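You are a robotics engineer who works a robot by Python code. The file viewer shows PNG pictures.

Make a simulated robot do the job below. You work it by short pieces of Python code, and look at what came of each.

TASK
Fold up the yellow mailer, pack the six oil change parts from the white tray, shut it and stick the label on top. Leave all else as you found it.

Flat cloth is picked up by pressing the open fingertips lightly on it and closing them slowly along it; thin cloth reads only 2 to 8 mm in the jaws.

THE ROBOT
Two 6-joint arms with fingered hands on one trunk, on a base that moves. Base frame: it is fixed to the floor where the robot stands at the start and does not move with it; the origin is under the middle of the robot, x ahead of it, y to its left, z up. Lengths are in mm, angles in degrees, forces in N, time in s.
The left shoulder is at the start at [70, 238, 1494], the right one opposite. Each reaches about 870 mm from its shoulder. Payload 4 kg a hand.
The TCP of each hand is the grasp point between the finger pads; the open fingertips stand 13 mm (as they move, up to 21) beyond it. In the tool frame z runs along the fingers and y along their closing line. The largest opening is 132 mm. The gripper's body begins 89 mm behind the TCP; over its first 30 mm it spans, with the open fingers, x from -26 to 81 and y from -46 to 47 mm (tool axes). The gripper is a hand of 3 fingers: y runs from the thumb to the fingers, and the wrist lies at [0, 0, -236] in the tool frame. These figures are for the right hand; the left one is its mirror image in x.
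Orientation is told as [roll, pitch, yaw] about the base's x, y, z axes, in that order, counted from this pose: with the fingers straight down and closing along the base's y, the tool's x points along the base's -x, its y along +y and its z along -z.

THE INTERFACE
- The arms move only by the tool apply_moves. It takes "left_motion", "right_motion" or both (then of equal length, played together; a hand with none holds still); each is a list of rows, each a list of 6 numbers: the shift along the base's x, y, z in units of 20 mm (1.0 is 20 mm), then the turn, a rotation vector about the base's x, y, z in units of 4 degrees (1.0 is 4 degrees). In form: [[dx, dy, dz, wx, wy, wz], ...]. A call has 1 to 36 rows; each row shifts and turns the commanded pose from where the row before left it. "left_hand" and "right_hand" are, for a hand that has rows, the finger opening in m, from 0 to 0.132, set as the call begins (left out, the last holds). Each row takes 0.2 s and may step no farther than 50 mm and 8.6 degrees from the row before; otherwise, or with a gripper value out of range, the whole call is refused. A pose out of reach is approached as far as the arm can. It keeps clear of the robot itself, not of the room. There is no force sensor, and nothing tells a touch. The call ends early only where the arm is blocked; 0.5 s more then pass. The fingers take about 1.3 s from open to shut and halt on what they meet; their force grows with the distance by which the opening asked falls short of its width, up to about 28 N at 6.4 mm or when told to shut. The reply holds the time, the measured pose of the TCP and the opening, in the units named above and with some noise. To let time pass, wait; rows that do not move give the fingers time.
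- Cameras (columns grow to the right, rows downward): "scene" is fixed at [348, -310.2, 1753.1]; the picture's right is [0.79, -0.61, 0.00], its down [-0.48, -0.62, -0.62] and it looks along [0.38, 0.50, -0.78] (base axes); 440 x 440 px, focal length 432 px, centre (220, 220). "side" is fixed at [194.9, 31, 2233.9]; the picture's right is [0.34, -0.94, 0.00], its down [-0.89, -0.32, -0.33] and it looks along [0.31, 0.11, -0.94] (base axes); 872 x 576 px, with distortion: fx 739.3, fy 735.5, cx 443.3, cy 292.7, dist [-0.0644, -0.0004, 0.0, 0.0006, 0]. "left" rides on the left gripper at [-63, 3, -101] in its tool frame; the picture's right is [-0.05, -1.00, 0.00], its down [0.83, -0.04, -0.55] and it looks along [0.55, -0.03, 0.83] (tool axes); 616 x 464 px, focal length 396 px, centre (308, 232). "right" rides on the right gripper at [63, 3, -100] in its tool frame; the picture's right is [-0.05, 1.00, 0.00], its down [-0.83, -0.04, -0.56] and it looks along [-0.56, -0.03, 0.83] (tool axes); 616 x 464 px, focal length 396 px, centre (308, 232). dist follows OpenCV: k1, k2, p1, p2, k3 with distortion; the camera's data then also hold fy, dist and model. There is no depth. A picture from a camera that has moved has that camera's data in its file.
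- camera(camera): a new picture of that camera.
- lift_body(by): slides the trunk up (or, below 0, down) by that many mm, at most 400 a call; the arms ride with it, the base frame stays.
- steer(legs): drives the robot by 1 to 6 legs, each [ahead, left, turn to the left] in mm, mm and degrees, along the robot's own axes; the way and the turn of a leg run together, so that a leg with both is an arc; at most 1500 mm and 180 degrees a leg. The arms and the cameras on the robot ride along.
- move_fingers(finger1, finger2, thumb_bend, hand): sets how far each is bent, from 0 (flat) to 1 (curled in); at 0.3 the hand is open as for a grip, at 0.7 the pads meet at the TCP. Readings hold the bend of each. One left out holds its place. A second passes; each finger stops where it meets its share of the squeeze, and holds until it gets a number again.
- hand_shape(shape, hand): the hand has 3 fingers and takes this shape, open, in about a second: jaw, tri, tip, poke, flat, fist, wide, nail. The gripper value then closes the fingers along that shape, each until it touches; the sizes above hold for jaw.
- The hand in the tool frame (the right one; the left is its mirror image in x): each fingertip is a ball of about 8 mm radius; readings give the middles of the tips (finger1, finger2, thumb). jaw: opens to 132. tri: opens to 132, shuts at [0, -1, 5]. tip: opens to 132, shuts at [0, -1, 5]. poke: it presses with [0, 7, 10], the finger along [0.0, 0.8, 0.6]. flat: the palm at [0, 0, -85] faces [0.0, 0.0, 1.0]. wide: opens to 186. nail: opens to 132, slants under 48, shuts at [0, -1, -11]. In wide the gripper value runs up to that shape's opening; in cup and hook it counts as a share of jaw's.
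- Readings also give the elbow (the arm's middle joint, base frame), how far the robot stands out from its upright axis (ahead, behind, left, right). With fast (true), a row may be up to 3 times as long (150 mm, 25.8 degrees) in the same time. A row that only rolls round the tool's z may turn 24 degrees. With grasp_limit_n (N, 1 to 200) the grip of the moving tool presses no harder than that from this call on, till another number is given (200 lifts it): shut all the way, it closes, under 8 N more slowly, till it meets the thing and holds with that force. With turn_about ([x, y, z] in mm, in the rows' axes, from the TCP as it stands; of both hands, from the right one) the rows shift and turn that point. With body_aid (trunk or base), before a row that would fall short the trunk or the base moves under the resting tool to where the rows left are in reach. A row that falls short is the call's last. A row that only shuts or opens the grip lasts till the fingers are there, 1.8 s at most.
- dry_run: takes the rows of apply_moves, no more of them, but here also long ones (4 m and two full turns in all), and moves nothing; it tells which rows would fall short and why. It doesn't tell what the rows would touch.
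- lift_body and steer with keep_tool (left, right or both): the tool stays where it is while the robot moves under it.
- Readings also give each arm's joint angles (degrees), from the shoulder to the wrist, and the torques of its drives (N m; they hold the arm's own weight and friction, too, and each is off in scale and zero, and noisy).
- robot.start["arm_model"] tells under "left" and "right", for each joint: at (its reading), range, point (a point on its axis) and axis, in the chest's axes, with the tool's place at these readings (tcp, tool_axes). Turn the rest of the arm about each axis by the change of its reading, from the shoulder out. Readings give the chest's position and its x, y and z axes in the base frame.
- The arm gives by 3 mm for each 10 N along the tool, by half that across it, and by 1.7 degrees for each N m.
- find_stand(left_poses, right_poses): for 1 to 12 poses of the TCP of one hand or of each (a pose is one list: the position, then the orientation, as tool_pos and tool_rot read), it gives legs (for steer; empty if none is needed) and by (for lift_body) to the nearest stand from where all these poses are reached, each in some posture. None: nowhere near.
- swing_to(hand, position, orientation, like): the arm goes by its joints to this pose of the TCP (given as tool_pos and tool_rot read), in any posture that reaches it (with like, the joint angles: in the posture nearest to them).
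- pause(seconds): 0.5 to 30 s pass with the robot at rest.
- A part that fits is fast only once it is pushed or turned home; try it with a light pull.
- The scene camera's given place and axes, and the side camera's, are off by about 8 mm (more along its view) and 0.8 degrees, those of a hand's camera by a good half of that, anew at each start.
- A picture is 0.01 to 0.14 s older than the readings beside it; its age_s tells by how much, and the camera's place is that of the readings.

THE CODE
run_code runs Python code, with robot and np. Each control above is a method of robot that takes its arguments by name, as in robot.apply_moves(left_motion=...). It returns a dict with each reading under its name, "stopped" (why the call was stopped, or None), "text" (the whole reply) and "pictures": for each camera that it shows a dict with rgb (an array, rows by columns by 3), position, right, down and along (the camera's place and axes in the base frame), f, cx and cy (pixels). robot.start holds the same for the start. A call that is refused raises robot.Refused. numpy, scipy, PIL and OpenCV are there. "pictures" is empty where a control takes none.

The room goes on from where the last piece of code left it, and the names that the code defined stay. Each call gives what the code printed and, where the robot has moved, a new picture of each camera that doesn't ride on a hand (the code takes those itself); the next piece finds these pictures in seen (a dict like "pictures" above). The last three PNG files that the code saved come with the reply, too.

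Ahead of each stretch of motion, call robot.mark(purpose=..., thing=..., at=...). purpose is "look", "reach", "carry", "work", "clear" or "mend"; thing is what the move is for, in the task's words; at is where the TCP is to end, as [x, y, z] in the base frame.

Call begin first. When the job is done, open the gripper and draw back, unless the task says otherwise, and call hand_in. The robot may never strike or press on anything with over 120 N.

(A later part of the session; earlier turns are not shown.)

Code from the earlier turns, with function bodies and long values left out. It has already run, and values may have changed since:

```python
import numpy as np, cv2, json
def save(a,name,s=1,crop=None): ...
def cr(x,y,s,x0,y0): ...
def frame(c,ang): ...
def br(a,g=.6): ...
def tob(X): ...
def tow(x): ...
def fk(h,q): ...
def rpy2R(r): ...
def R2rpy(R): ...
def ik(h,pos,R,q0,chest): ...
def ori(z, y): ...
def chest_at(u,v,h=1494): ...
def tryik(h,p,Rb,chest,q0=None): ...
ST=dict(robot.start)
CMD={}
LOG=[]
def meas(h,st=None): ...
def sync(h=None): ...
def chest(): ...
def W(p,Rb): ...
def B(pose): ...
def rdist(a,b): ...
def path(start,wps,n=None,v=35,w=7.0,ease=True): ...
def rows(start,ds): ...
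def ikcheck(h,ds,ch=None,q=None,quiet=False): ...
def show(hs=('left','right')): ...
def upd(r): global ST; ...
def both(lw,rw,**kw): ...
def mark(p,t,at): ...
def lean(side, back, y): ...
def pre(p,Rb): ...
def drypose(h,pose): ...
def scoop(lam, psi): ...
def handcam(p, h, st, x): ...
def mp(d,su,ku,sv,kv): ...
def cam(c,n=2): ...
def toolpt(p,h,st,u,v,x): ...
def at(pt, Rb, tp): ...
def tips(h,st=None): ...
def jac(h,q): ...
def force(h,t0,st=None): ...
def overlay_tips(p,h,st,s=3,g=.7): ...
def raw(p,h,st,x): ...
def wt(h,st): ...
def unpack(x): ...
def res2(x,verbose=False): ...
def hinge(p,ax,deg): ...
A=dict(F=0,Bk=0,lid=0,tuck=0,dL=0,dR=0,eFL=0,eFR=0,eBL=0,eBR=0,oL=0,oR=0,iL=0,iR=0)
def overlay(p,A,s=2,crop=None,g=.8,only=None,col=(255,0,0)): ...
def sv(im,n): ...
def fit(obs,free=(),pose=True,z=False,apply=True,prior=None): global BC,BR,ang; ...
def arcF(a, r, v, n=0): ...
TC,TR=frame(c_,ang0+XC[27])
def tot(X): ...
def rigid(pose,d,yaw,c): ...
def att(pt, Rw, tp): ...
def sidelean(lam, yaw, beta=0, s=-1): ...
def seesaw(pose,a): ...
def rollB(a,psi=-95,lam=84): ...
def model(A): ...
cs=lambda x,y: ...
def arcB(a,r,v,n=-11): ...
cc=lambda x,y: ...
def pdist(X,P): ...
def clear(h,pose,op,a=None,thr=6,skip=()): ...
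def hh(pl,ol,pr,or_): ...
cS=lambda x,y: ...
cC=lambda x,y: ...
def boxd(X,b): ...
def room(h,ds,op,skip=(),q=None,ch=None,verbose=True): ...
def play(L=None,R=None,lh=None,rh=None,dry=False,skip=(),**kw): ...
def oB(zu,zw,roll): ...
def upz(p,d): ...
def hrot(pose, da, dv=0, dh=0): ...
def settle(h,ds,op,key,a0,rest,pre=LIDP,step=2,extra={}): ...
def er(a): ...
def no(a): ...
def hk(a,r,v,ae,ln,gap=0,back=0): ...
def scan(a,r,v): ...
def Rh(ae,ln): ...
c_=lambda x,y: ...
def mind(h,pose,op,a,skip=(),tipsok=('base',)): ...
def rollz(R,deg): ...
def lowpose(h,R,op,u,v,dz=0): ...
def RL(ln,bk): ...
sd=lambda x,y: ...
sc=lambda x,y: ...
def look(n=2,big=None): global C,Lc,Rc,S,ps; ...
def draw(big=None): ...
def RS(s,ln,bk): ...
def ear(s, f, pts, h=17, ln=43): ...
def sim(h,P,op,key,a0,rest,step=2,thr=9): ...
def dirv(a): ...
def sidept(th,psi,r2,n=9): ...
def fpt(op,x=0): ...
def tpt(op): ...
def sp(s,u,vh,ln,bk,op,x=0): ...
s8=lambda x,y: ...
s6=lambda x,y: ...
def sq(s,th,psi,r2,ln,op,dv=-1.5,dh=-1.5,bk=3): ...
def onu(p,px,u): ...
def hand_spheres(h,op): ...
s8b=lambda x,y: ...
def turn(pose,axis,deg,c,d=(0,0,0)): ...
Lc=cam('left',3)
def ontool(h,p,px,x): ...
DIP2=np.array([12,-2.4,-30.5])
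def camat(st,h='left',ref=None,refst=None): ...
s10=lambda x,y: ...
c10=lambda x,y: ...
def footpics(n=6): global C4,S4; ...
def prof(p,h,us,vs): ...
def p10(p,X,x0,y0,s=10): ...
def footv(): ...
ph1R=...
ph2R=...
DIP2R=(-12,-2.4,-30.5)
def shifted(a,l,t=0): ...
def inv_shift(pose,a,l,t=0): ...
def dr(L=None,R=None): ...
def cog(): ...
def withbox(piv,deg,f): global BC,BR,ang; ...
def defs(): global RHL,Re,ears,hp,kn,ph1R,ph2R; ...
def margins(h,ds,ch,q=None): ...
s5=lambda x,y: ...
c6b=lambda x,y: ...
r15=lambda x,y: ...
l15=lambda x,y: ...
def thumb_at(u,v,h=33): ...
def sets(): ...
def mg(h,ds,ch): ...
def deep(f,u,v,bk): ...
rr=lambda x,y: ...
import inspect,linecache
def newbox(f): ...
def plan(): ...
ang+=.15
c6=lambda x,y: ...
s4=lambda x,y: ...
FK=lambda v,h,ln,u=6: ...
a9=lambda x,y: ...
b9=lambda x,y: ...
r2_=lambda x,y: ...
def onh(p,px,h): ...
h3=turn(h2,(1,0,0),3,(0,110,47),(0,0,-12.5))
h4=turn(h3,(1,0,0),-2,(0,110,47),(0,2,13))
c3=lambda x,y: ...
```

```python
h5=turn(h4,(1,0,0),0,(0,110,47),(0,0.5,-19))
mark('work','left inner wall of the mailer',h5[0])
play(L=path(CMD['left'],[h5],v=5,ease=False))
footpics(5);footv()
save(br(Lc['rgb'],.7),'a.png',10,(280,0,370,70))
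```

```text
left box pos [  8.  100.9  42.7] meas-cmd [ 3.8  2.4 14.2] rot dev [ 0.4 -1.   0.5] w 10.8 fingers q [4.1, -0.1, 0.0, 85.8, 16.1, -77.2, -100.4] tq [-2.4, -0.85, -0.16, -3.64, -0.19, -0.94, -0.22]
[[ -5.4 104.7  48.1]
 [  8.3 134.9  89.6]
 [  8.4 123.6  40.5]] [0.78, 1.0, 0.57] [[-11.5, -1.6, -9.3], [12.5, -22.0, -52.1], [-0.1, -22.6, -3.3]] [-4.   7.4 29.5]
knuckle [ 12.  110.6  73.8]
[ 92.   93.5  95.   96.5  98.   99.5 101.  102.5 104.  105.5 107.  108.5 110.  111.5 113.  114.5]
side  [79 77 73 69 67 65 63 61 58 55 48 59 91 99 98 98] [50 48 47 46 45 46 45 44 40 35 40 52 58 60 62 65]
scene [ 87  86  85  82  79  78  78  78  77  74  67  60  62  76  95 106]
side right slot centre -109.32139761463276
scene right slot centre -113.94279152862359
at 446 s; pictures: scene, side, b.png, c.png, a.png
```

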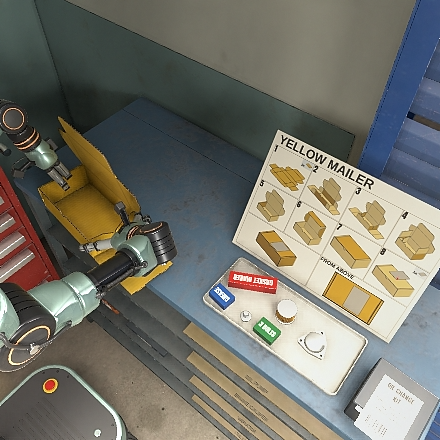

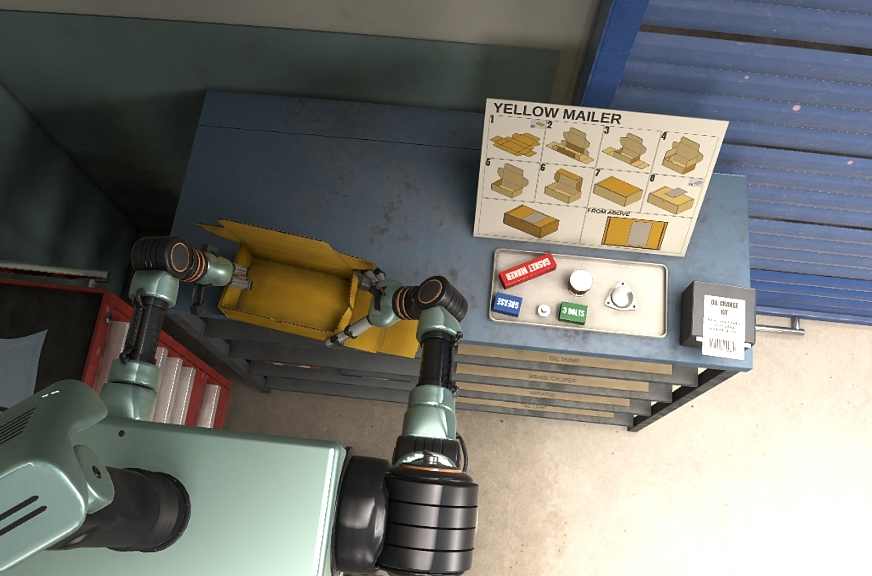

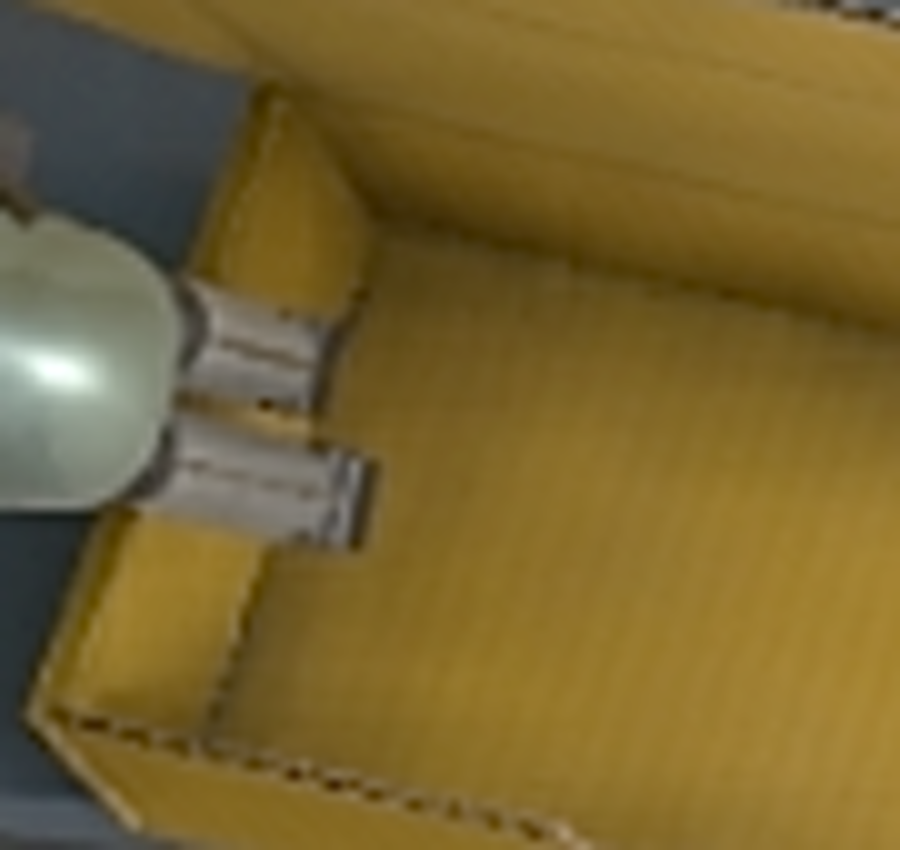

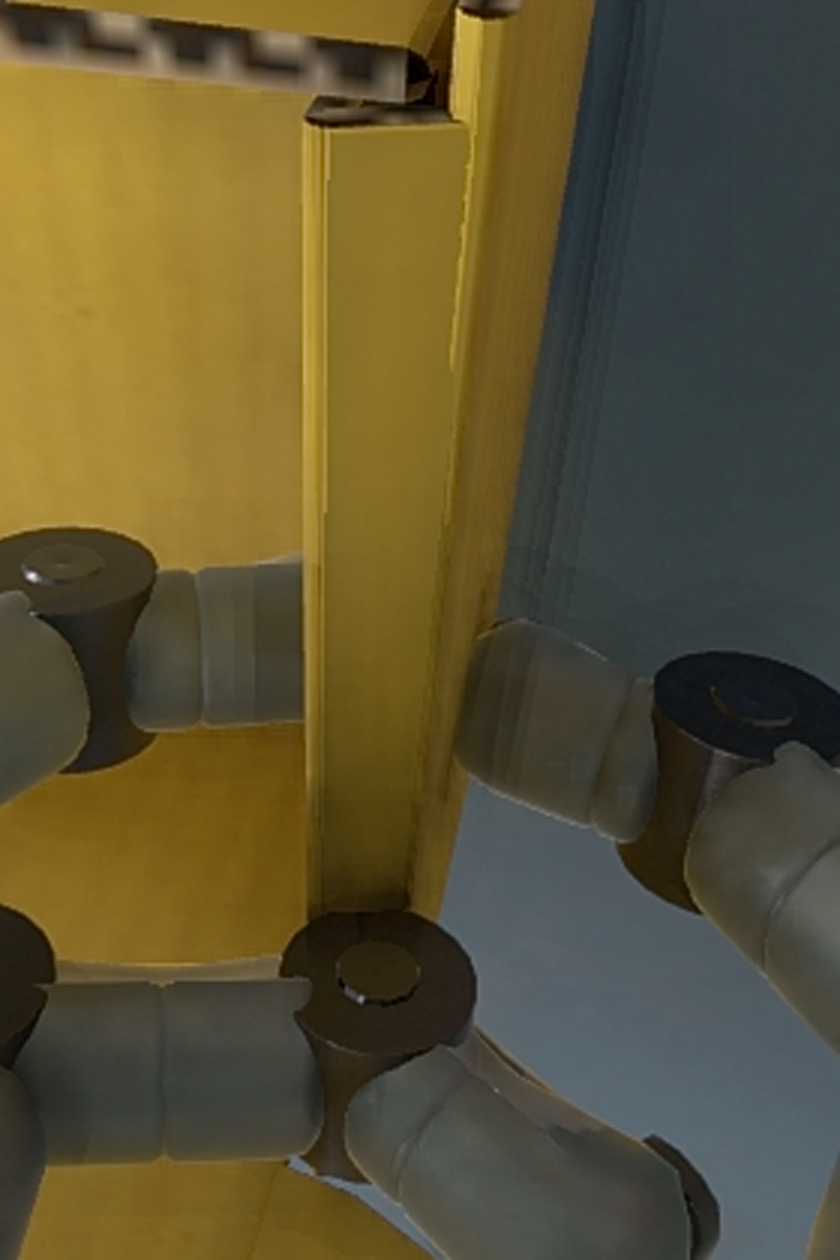

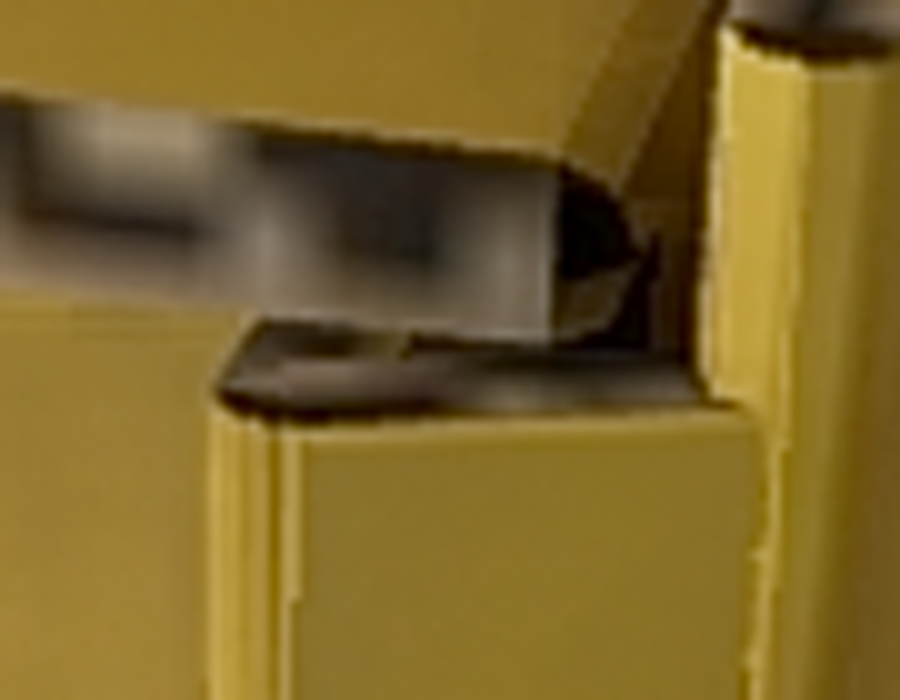

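```python
p,R=B(meas('left'));PC=p+R@np.array((0,-12,-6));print(PC)
pc,Rc_=B(CMD['left']);PCc=pc+Rc_@np.array((0,-12,-6))
h6=turn(h5,(1,0,0),9,PCc,(0,1,-1))
print(margins('left',[h6],chest()))
Ld=path(CMD['left'],[h6],n=4)
if play(L=Ld,dry=True):
    play(L=Ld)
    footpics(5);footv()
    save(br(Lc['rgb'],.7),'a.png',10,(280,0,370,70))
```

```text
[  7.2 114.   45.5]
[np.float64(4.2)]
left room {}
left rows 4 ik err 0.0 margin 4 maxstep 5 end q [   4.   -5.    0.   83.    3.  -75. -100.] []
every row is in reach

left box pos [  7.3 101.7  40.6] meas-cmd [ 3.1  1.7 15.2] rot dev [-0.4 -1.1  0.6] w 10.4 fingers q [3.3, -5.0, 0.0, 87.3, 2.9, -76.8, -99.8] tq [-3.24, -1.2, -0.11, -4.3, -0.29, -1.12, -0.31]
[[ -6.1 104.6  46.5]
 [  7.7 130.5  92.4]
 [  7.6 124.5  41.6]] [0.78, 1.0, 0.58] [[-11.5, -1.6, -9.3], [12.9, -23.8, -52.7], [-0.1, -22.6, -3.3]] [-3.2  4.9 30.2]
knuckle [ 11.3 106.9  72.8]
[ 92.   93.5  95.   96.5  98.   99.5 101.  102.5 104.  105.5 107.  108.5 110.  111.5 113.  114.5]
side  [75 72 69 64 62 61 59 57 53 49 42 56 91 99 97 98] [49 47 45 45 45 46 45 43 39 34 40 53 58 60 63 66]
scene [ 85  84  83  80  77  77  78  78  77  72  65  58  60  73  90 100]
side right slot centre -109.1439198354533
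scene right slot centre -108.52948014974653
at 447 s; pictures: scene, side, b.png, c.png, a.png
```

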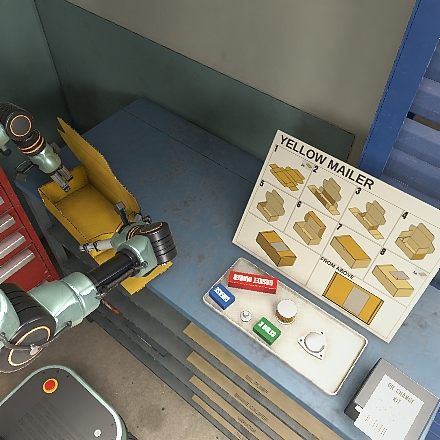

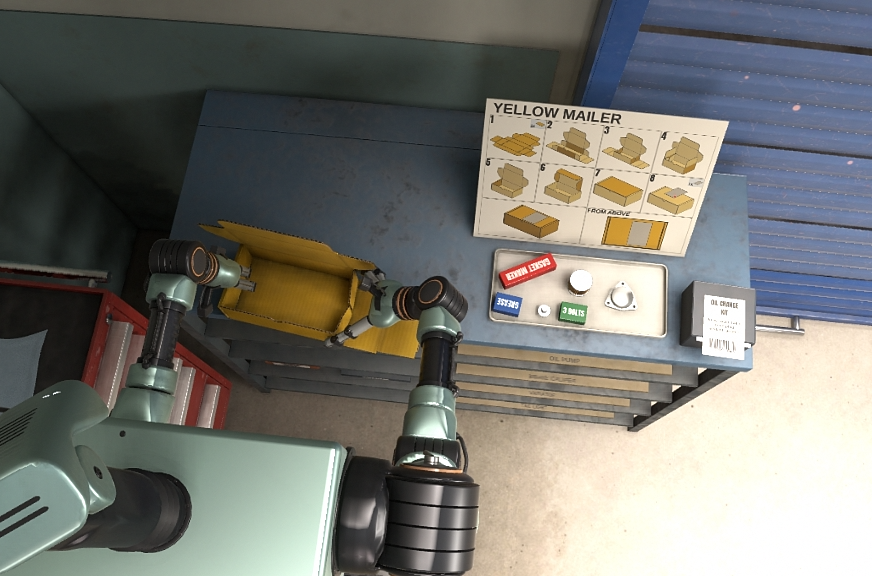

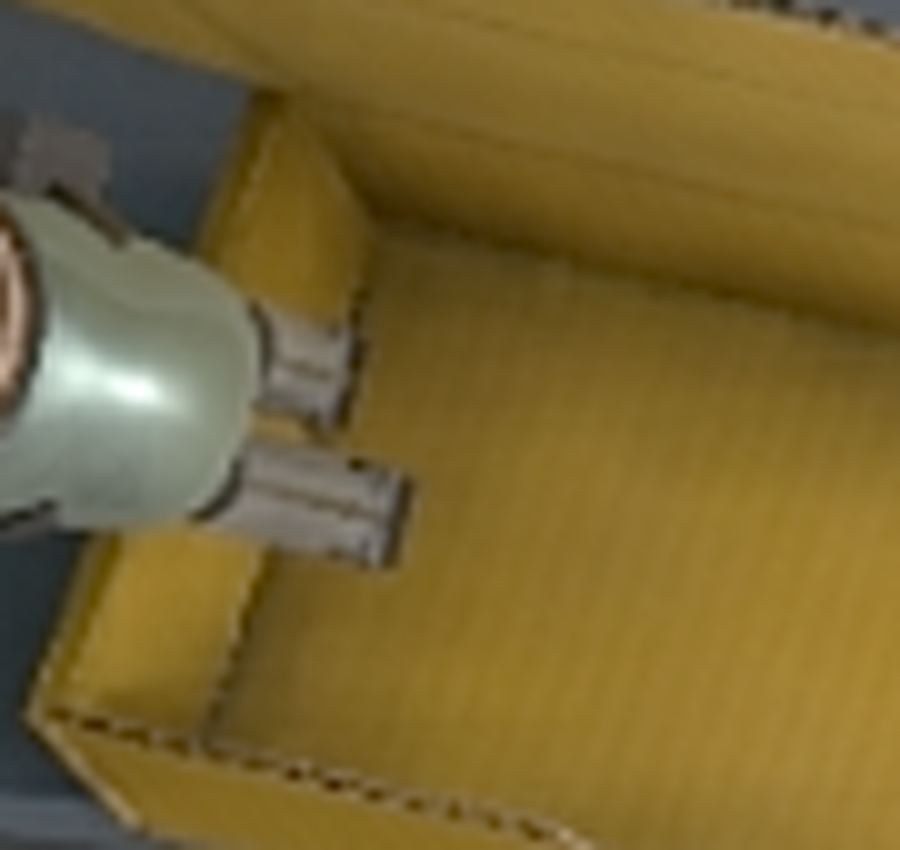

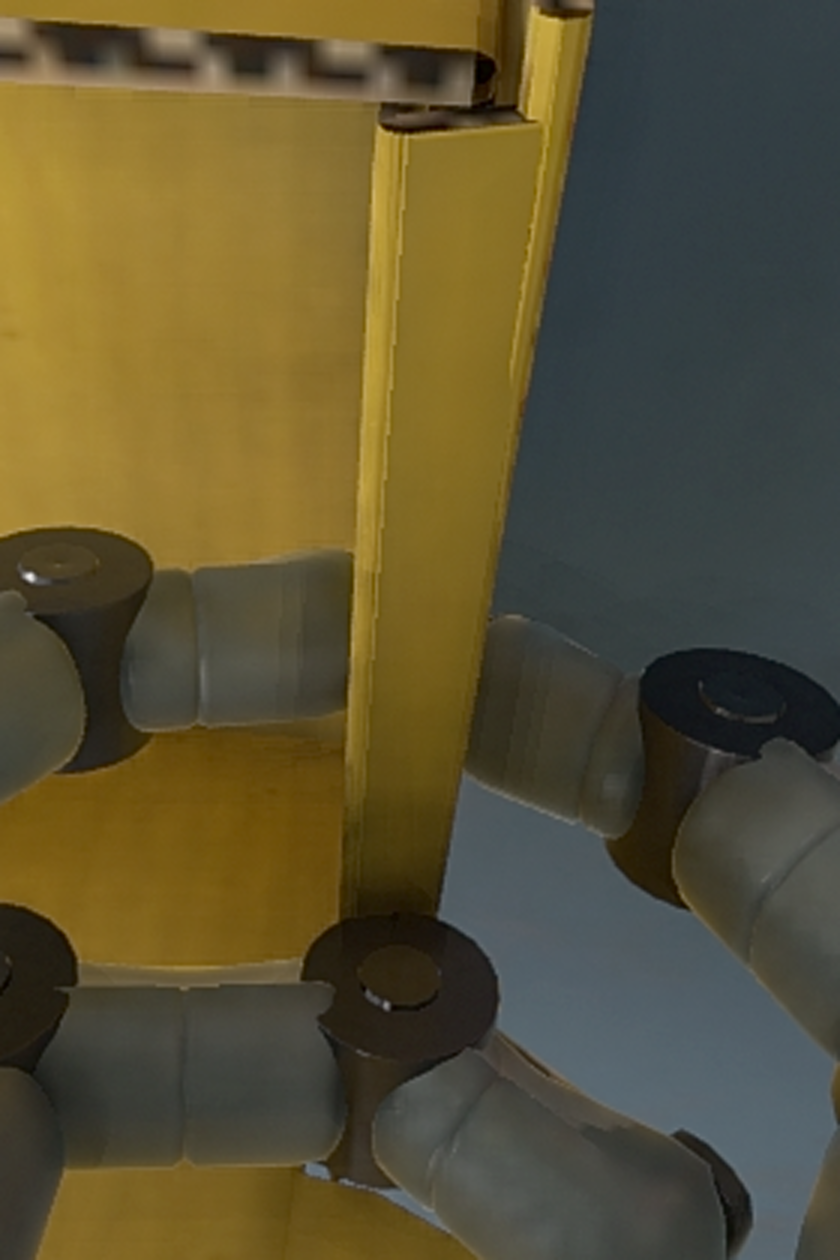

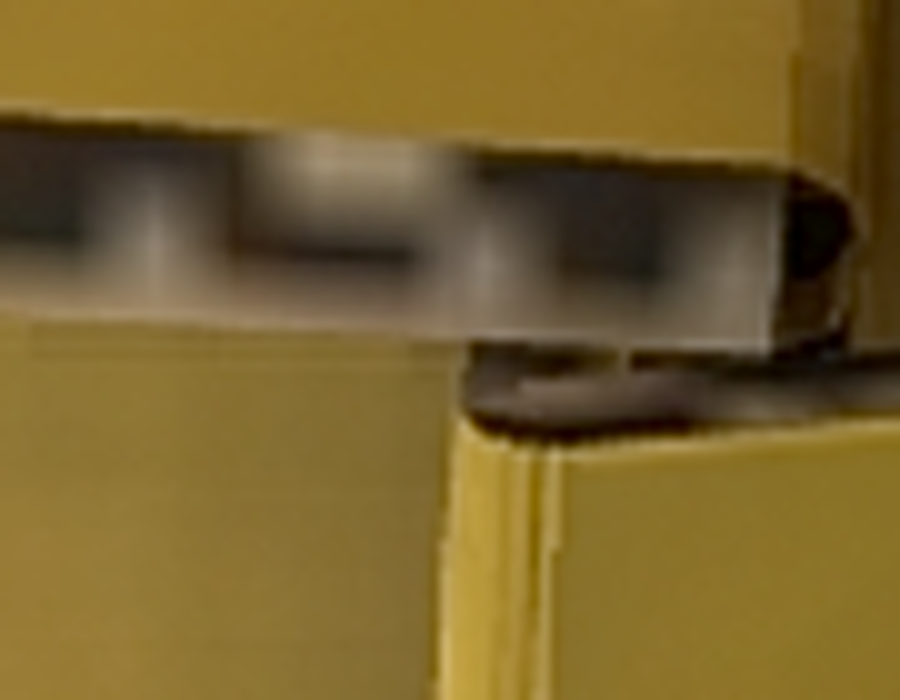

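```python
r=upd(robot.move_fingers(finger1=0.68,hand='left'))
footpics(5);footv()
save(br(Lc['rgb'],.7),'a.png',10,(300,0,410,70))
```

```text
left box pos [  7.5 104.6  42.7] meas-cmd [ 3.4  4.5 17.3] rot dev [ 0.2 -1.5  0.2] w 20.3 fingers q [3.2, -4.9, 0.0, 87.5, 2.6, -76.5, -100.3] tq [-3.33, -3.48, -0.09, -5.22, 1.16, -1.62, -0.03]
[[ -4.7  91.5  39.7]
 [  6.8 131.5  93.8]
 [  7.8 123.6  44.2]] [0.68, 1.0, 0.59] [[-12.1, 13.5, 1.0], [11.7, -22.4, -51.9], [-0.1, -18.8, -3.2]] [-2.2 10.1 29.5]
knuckle [ 11.3 109.5  75. ]
[ 92.   93.5  95.   96.5  98.   99.5 101.  102.5 104.  105.5 107.  108.5 110.  111.5 113.  114.5]
side  [71 69 66 63 62 62 61 59 54 48 63 87 93 96 97 99] [49 47 45 46 47 48 46 43 40 43 50 53 54 57 60 64]
scene [80 81 80 78 76 76 78 78 74 67 63 65 74 82 80 70]
side right slot centre -108.94448544609236
code141:12: RuntimeWarning: invalid value encountered in scalar divide
  g=prof(p,0,np.linspace(25,45,20),np.arange(-116,-100,.25));w=np.clip(np.median(g)*.9-g,0,None);print(nm,'right slot centre',(w*np.arange(-116,-100,.25)).sum()/w.sum())
scene right slot centre nan
at 448 s; pictures: scene, side, b.png, c.png, a.png
```

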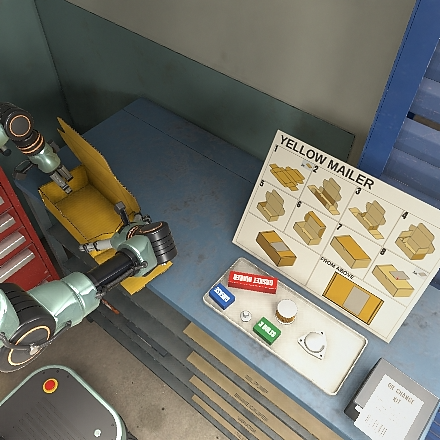

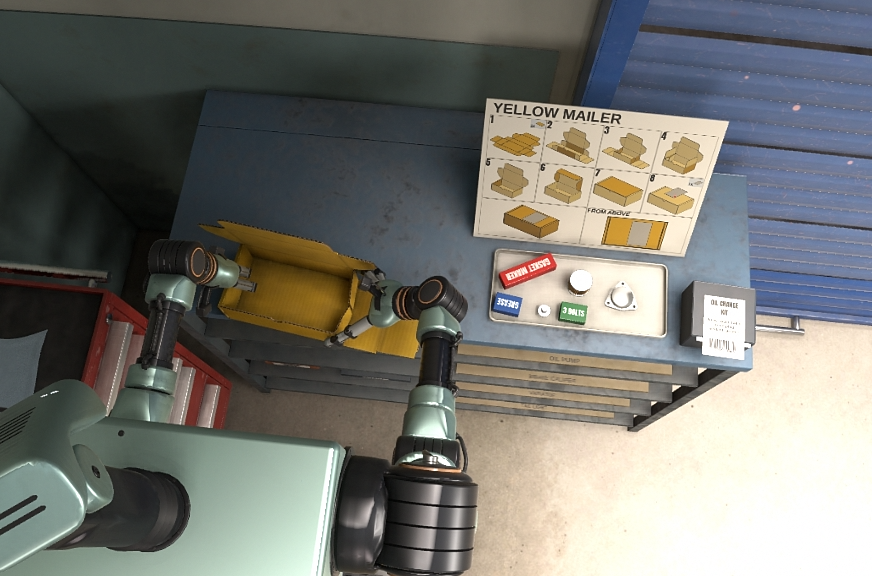

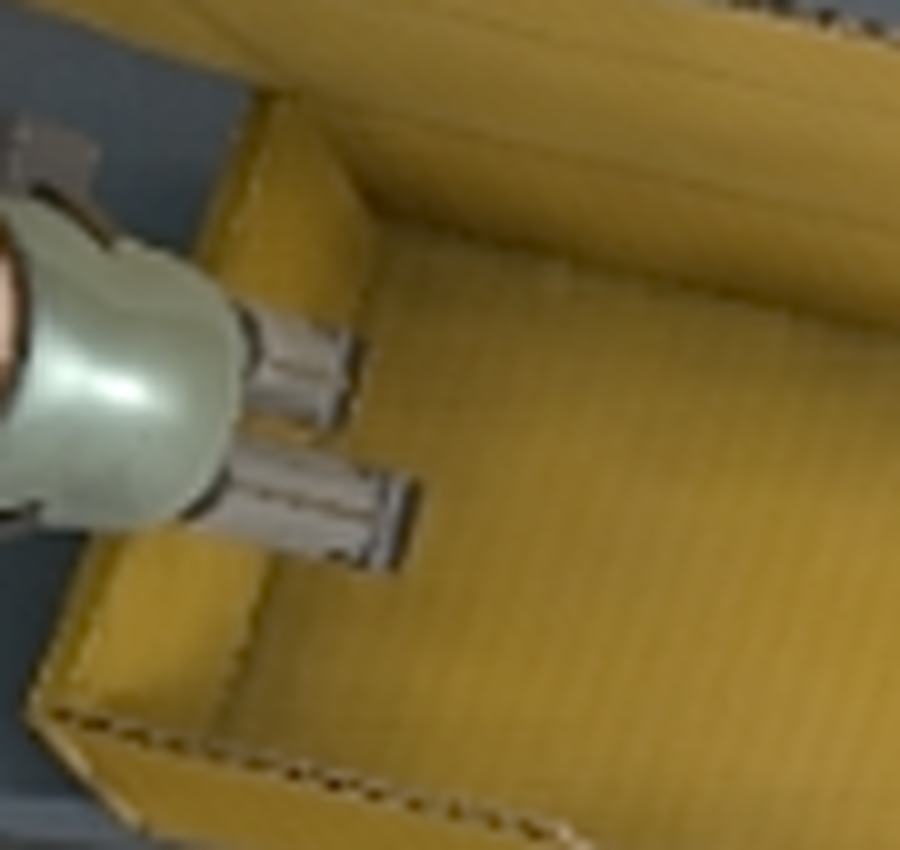

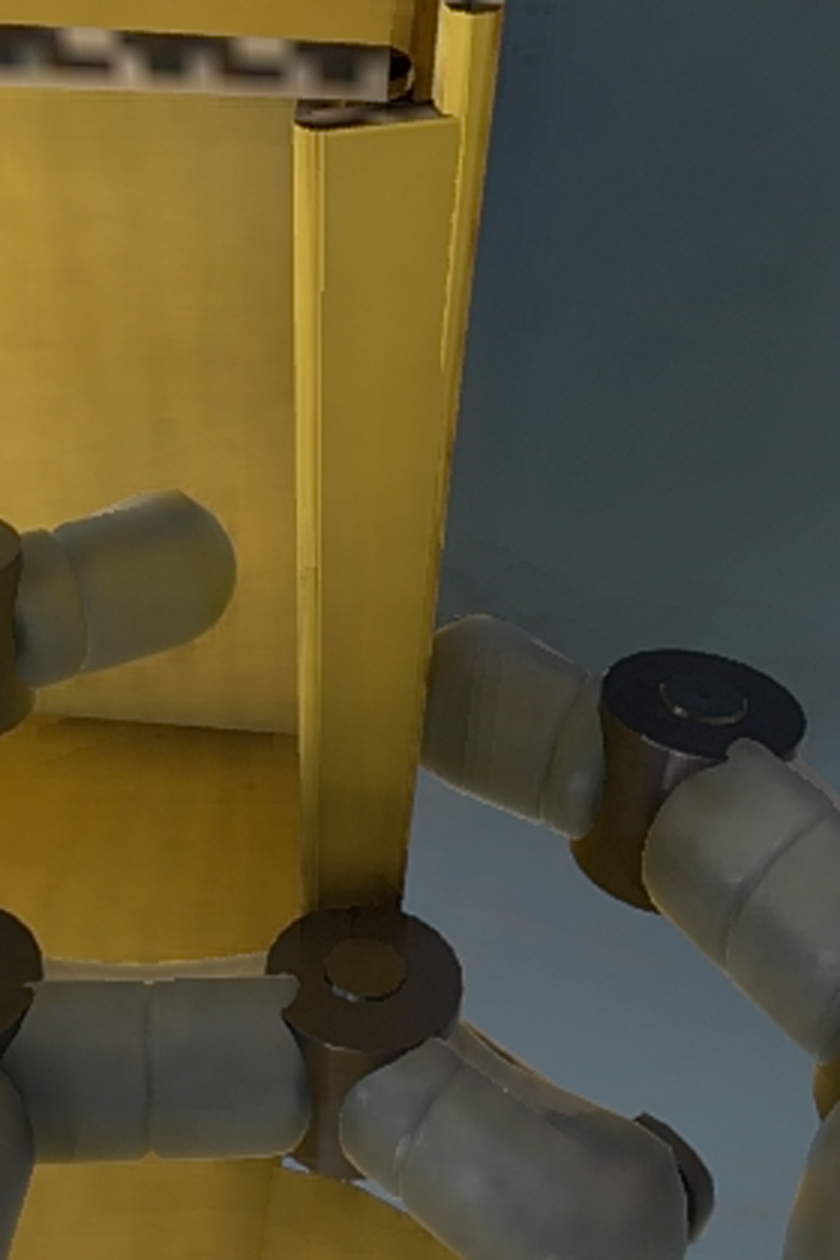

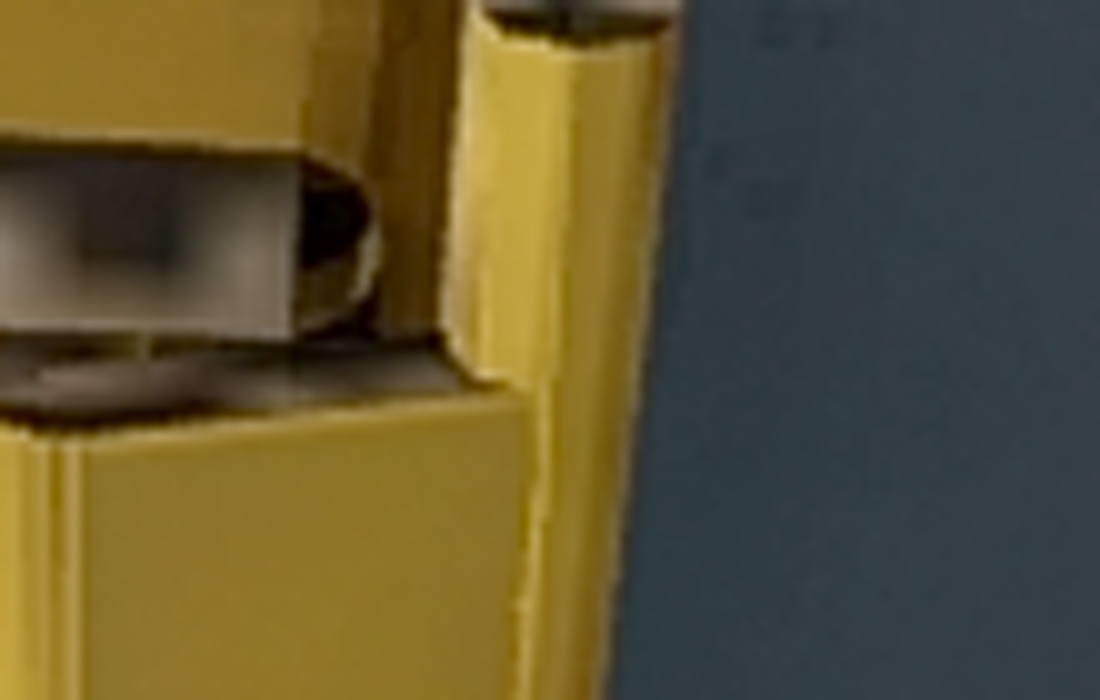

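```python
h7=turn(h6,(1,0,0),0,PCc,(1,2,19))
mark('clear','left inner wall of the mailer',h7[0])
play(L=path(CMD['left'],[h7],n=9,ease=False))
footpics(5);footv()
save(br(Lc['rgb'],.7),'a.png',10,(290,0,400,70))
```

```text
left box pos [  4.8 103.7  46.9] meas-cmd [-0.3  1.7  2.5] rot dev [-0.2 -0.3  0.2] w 17.0 fingers q [3.1, -4.7, 0.0, 89.1, 3.1, -79.0, -100.2] tq [5.72, -4.44, -0.18, 4.95, 1.14, -0.38, -0.05]
[[ -7.9  91.2  44.9]
 [  7.5 128.8  90.2]
 [  5.4 120.4  48.8]] [0.69, 1.0, 0.6] [[-12.3, 13.0, 0.2], [12.2, -21.2, -43.7], [0.4, -16.5, -3.4]] [0.  7.9 3.5]
knuckle [  9.3 108.8  79.1]
[ 92.   93.5  95.   96.5  98.   99.5 101.  102.5 104.  105.5 107.  108.5 110.  111.5 113.  114.5]
side  [73 70 68 68 66 63 58 55 65 82 90 92 95 97 98 99] [45 45 46 47 47 43 41 46 54 58 58 59 61 63 67 71]
scene [ 83  80  78  78  80  80  77  70  63  63  72  88  98 101 102 102]
side right slot centre -102.84346332763265
scene right slot centre -107.57691506794407
at 450 s; pictures: scene, side, b.png, c.png, a.png
```

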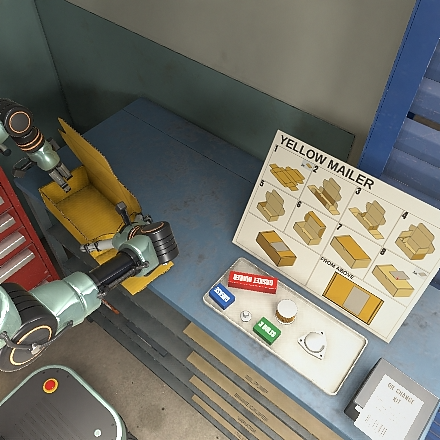

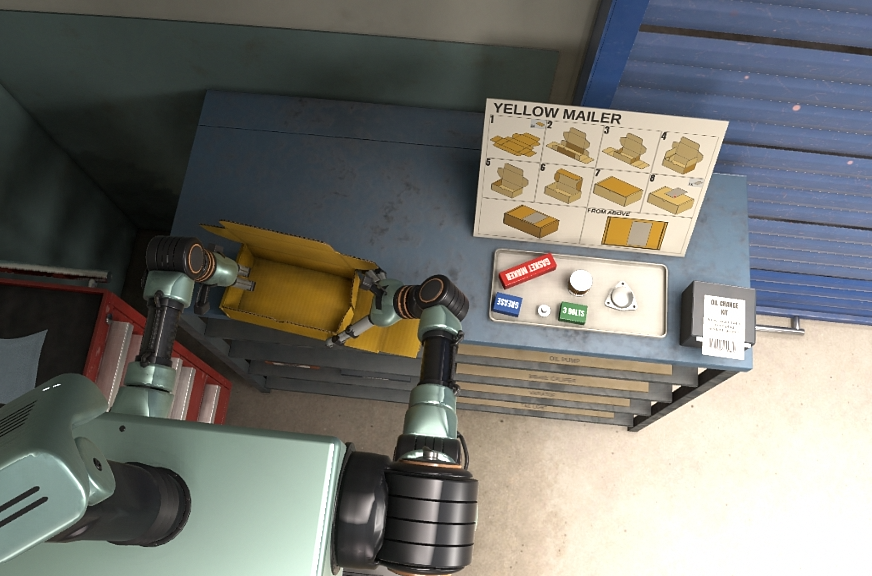

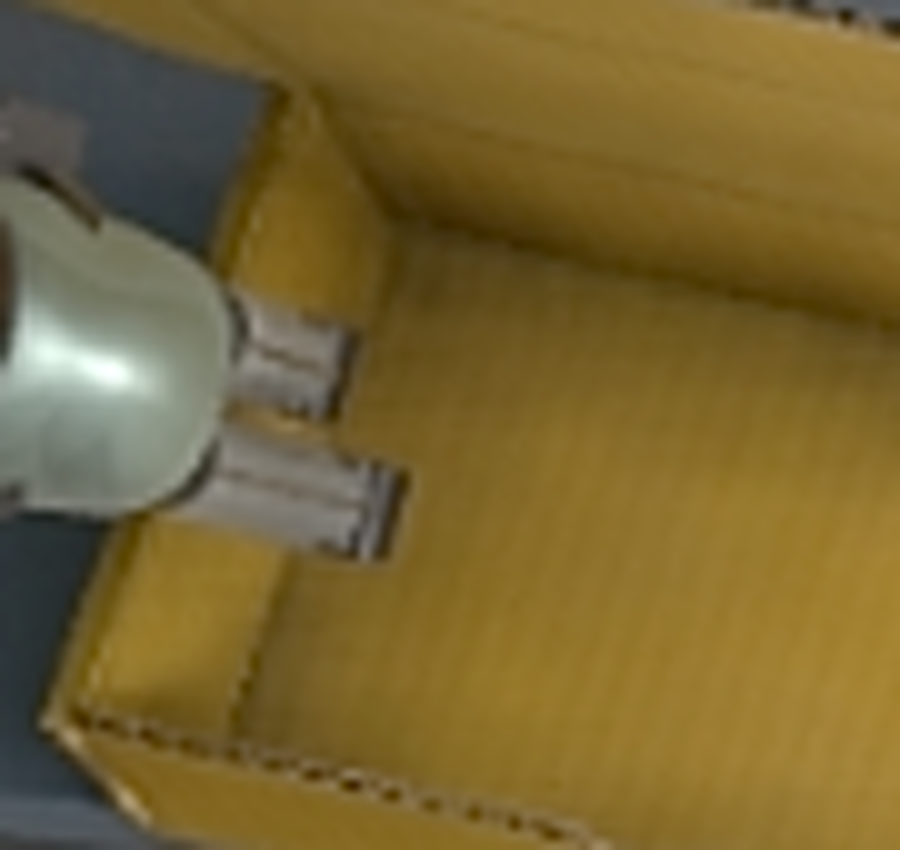

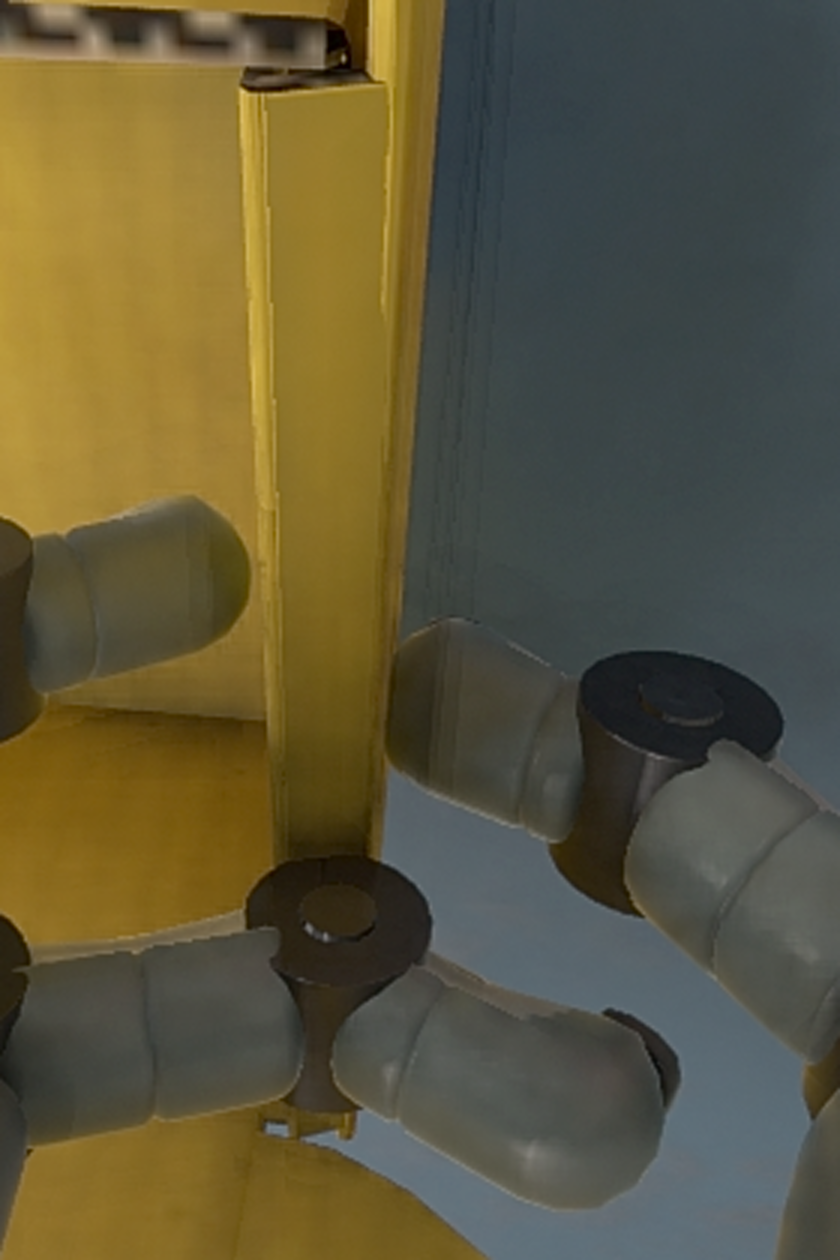

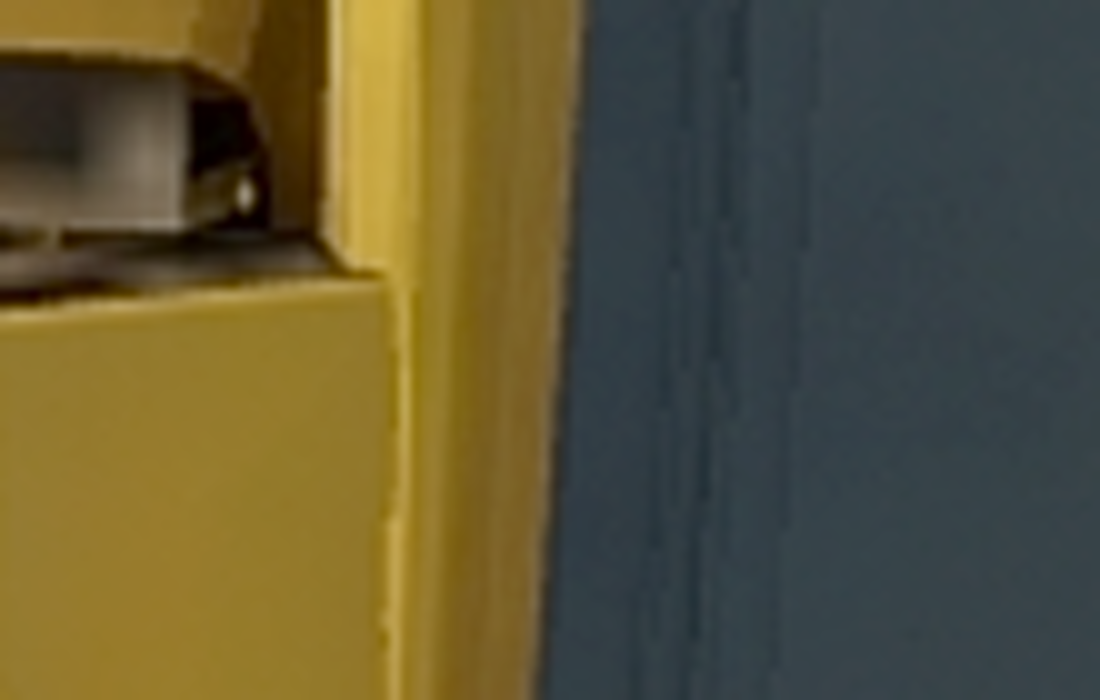

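```python
A.update(oL=90,iL=180,F=91,Bk=91,lid=6)
BC,BR=frame(tow((0,-1,0)),ang)
print('robot in box',tob(np.r_[ST['robot x, y, heading'][:2],BC[2]]),'heading vs box',ST['robot x, y, heading'][2]-ang,'tot',tot(BC),'yaw',ang-np.degrees(np.arctan2(TR[1,0],TR[0,0])))
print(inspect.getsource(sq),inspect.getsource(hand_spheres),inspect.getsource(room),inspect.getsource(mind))
def withshift(dt,f,dyaw=0):
    global BC,BR,ang
    s=(BC,BR,ang);BC,BR=frame(BC+TR@np.array([dt[0],dt[1],0.]),ang+dyaw);ang+=dyaw
    try:return f()
    finally:BC,BR,ang=s
def ev():
    defs();ch=chest()
    o=[]
    for ln,v0 in((36,13),(30,30),(25,45)):
        hp_=lowpose('left',lean(ln,9,(1,0,0)),0,10,v0)[0];o.append((ln,v0,float(margins('left',[hp_,upz(hp_,-17)],ch)[-1]),clear('left',hp_,0,thr=8,skip=('base',))[:-1]))
    print(' L',o)
    print(' R',[float(x) for x in margins('right',ph1R+ph2R+[at((8,-106,h),RS(-1,ln,14),DIP2R) for h,ln in((100,27),(80,16),(62,10),(62,6))],ch)])
for dv in(-50,-70,-90):
    print(dv);withshift((-6,dv),ev)
```

```text
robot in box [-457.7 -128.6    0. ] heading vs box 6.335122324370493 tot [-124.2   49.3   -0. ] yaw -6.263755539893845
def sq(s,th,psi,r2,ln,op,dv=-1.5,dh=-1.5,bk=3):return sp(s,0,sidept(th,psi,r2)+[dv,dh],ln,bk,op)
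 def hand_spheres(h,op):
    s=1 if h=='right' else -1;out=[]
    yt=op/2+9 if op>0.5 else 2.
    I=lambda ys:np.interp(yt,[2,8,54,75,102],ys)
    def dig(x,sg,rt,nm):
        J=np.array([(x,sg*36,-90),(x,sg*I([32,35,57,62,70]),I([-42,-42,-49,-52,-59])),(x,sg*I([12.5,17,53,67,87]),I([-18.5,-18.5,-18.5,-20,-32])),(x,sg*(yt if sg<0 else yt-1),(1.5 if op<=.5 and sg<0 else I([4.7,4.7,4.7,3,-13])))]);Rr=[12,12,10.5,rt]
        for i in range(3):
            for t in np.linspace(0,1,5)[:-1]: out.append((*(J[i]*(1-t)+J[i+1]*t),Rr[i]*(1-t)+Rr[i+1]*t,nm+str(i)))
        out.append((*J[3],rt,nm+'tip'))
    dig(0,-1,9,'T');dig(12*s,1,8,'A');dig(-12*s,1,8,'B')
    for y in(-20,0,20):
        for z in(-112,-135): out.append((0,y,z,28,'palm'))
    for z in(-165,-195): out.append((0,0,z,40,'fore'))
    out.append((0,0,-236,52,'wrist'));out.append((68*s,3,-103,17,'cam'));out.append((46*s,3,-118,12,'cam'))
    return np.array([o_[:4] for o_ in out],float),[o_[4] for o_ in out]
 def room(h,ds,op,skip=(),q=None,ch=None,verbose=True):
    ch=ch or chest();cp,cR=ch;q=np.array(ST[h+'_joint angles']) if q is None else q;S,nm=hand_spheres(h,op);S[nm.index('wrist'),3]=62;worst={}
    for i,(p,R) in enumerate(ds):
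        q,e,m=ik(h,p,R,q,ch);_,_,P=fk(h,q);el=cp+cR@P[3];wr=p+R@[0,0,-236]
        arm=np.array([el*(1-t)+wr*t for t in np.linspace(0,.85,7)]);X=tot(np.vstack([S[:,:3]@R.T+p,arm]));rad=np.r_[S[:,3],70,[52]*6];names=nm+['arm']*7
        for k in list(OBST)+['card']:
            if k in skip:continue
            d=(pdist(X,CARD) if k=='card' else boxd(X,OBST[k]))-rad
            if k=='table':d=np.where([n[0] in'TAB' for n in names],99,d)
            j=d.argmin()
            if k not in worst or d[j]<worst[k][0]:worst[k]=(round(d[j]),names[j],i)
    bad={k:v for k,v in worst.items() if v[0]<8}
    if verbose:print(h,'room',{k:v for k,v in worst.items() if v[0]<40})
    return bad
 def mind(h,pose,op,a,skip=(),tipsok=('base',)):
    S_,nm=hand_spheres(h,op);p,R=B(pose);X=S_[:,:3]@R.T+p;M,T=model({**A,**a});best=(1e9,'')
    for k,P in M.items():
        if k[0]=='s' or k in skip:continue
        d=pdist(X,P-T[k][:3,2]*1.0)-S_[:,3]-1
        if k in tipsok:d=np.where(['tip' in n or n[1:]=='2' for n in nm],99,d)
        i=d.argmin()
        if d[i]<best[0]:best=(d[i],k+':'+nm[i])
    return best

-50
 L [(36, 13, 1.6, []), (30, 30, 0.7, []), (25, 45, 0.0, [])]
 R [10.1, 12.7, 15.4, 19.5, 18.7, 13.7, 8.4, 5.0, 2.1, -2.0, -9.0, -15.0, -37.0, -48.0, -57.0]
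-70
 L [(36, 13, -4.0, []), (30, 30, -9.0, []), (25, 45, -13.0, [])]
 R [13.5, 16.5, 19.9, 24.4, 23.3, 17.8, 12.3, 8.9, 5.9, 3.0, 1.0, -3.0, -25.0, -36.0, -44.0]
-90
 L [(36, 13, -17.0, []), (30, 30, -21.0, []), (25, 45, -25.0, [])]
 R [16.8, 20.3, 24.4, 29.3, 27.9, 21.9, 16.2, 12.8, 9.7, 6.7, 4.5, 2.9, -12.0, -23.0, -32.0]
at 450 s; pictures: none, as the robot has not moved
```

```python
mark('clear','left inner wall of the mailer',upz(CMD['left'],50)[0])
r=upd(robot.move_fingers(finger1=0.58,thumb_bend=0.47,hand='left'));print(tips('left'))
DT=np.array((-6,-48,0.));dW=TR@DT
up1=at((6,110,128),RS(1,16,14),DIP2)
La=path(CMD['left'],[upz(CMD['left'],14),up1],v=20)
play(L=La);print(tips('left'),tips('right'))
footpics(4);footv();draw()
```

```text
[[ -6.6  74.9  43.6]
 [  8.1 129.1  91.5]
 [  7.3 141.   45. ]]
[[-11.4  68.5  98.9]
 [  4.2 130.9 137.1]
 [  3.8 132.8  90.1]] [[  77.   -91.2   38.4]
 [  89.6 -114.1   24.3]
 [ -77.9  -92.6   38.9]]
left box pos [ 1.  97.9 98.5] meas-cmd [-0.3 -1.6  1.3] rot dev [-0.1 -0.1 -0.3] w 51.9 fingers q [3.4, 0.5, 0.0, 96.9, 17.7, -88.1, -97.7] tq [8.15, -0.41, -0.14, 6.56, 0.31, 0.02, 0.01]
[[-11.4  68.5  98.9]
 [  4.2 130.9 137.1]
 [  3.8 132.8  90.1]] [0.57, 1.0, 0.42] [[-11.8, 29.3, 4.8], [12.4, -21.8, -44.2], [0.5, -36.0, -1.0]] [-1.   2.6  1. ]
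knuckle [  5.7 108.5 129.3]
[ 92.   93.5  95.   96.5  98.   99.5 101.  102.5 104.  105.5 107.  108.5 110.  111.5 113.  114.5]
side  [ 83  81  80  78  75  72  71  71  71  66  60  65  86 101 102 103] [52 50 49 47 47 47 48 46 43 39 38 46 52 54 58 62]
scene [ 89  88  88  87  84  81  80  81  82  81  75  67  64  75  95 110]
side right slot centre -112.89357022960674
scene right slot centre -111.53589292948207
at 452 s; pictures: scene, side, a.png, b.png, c.png
```

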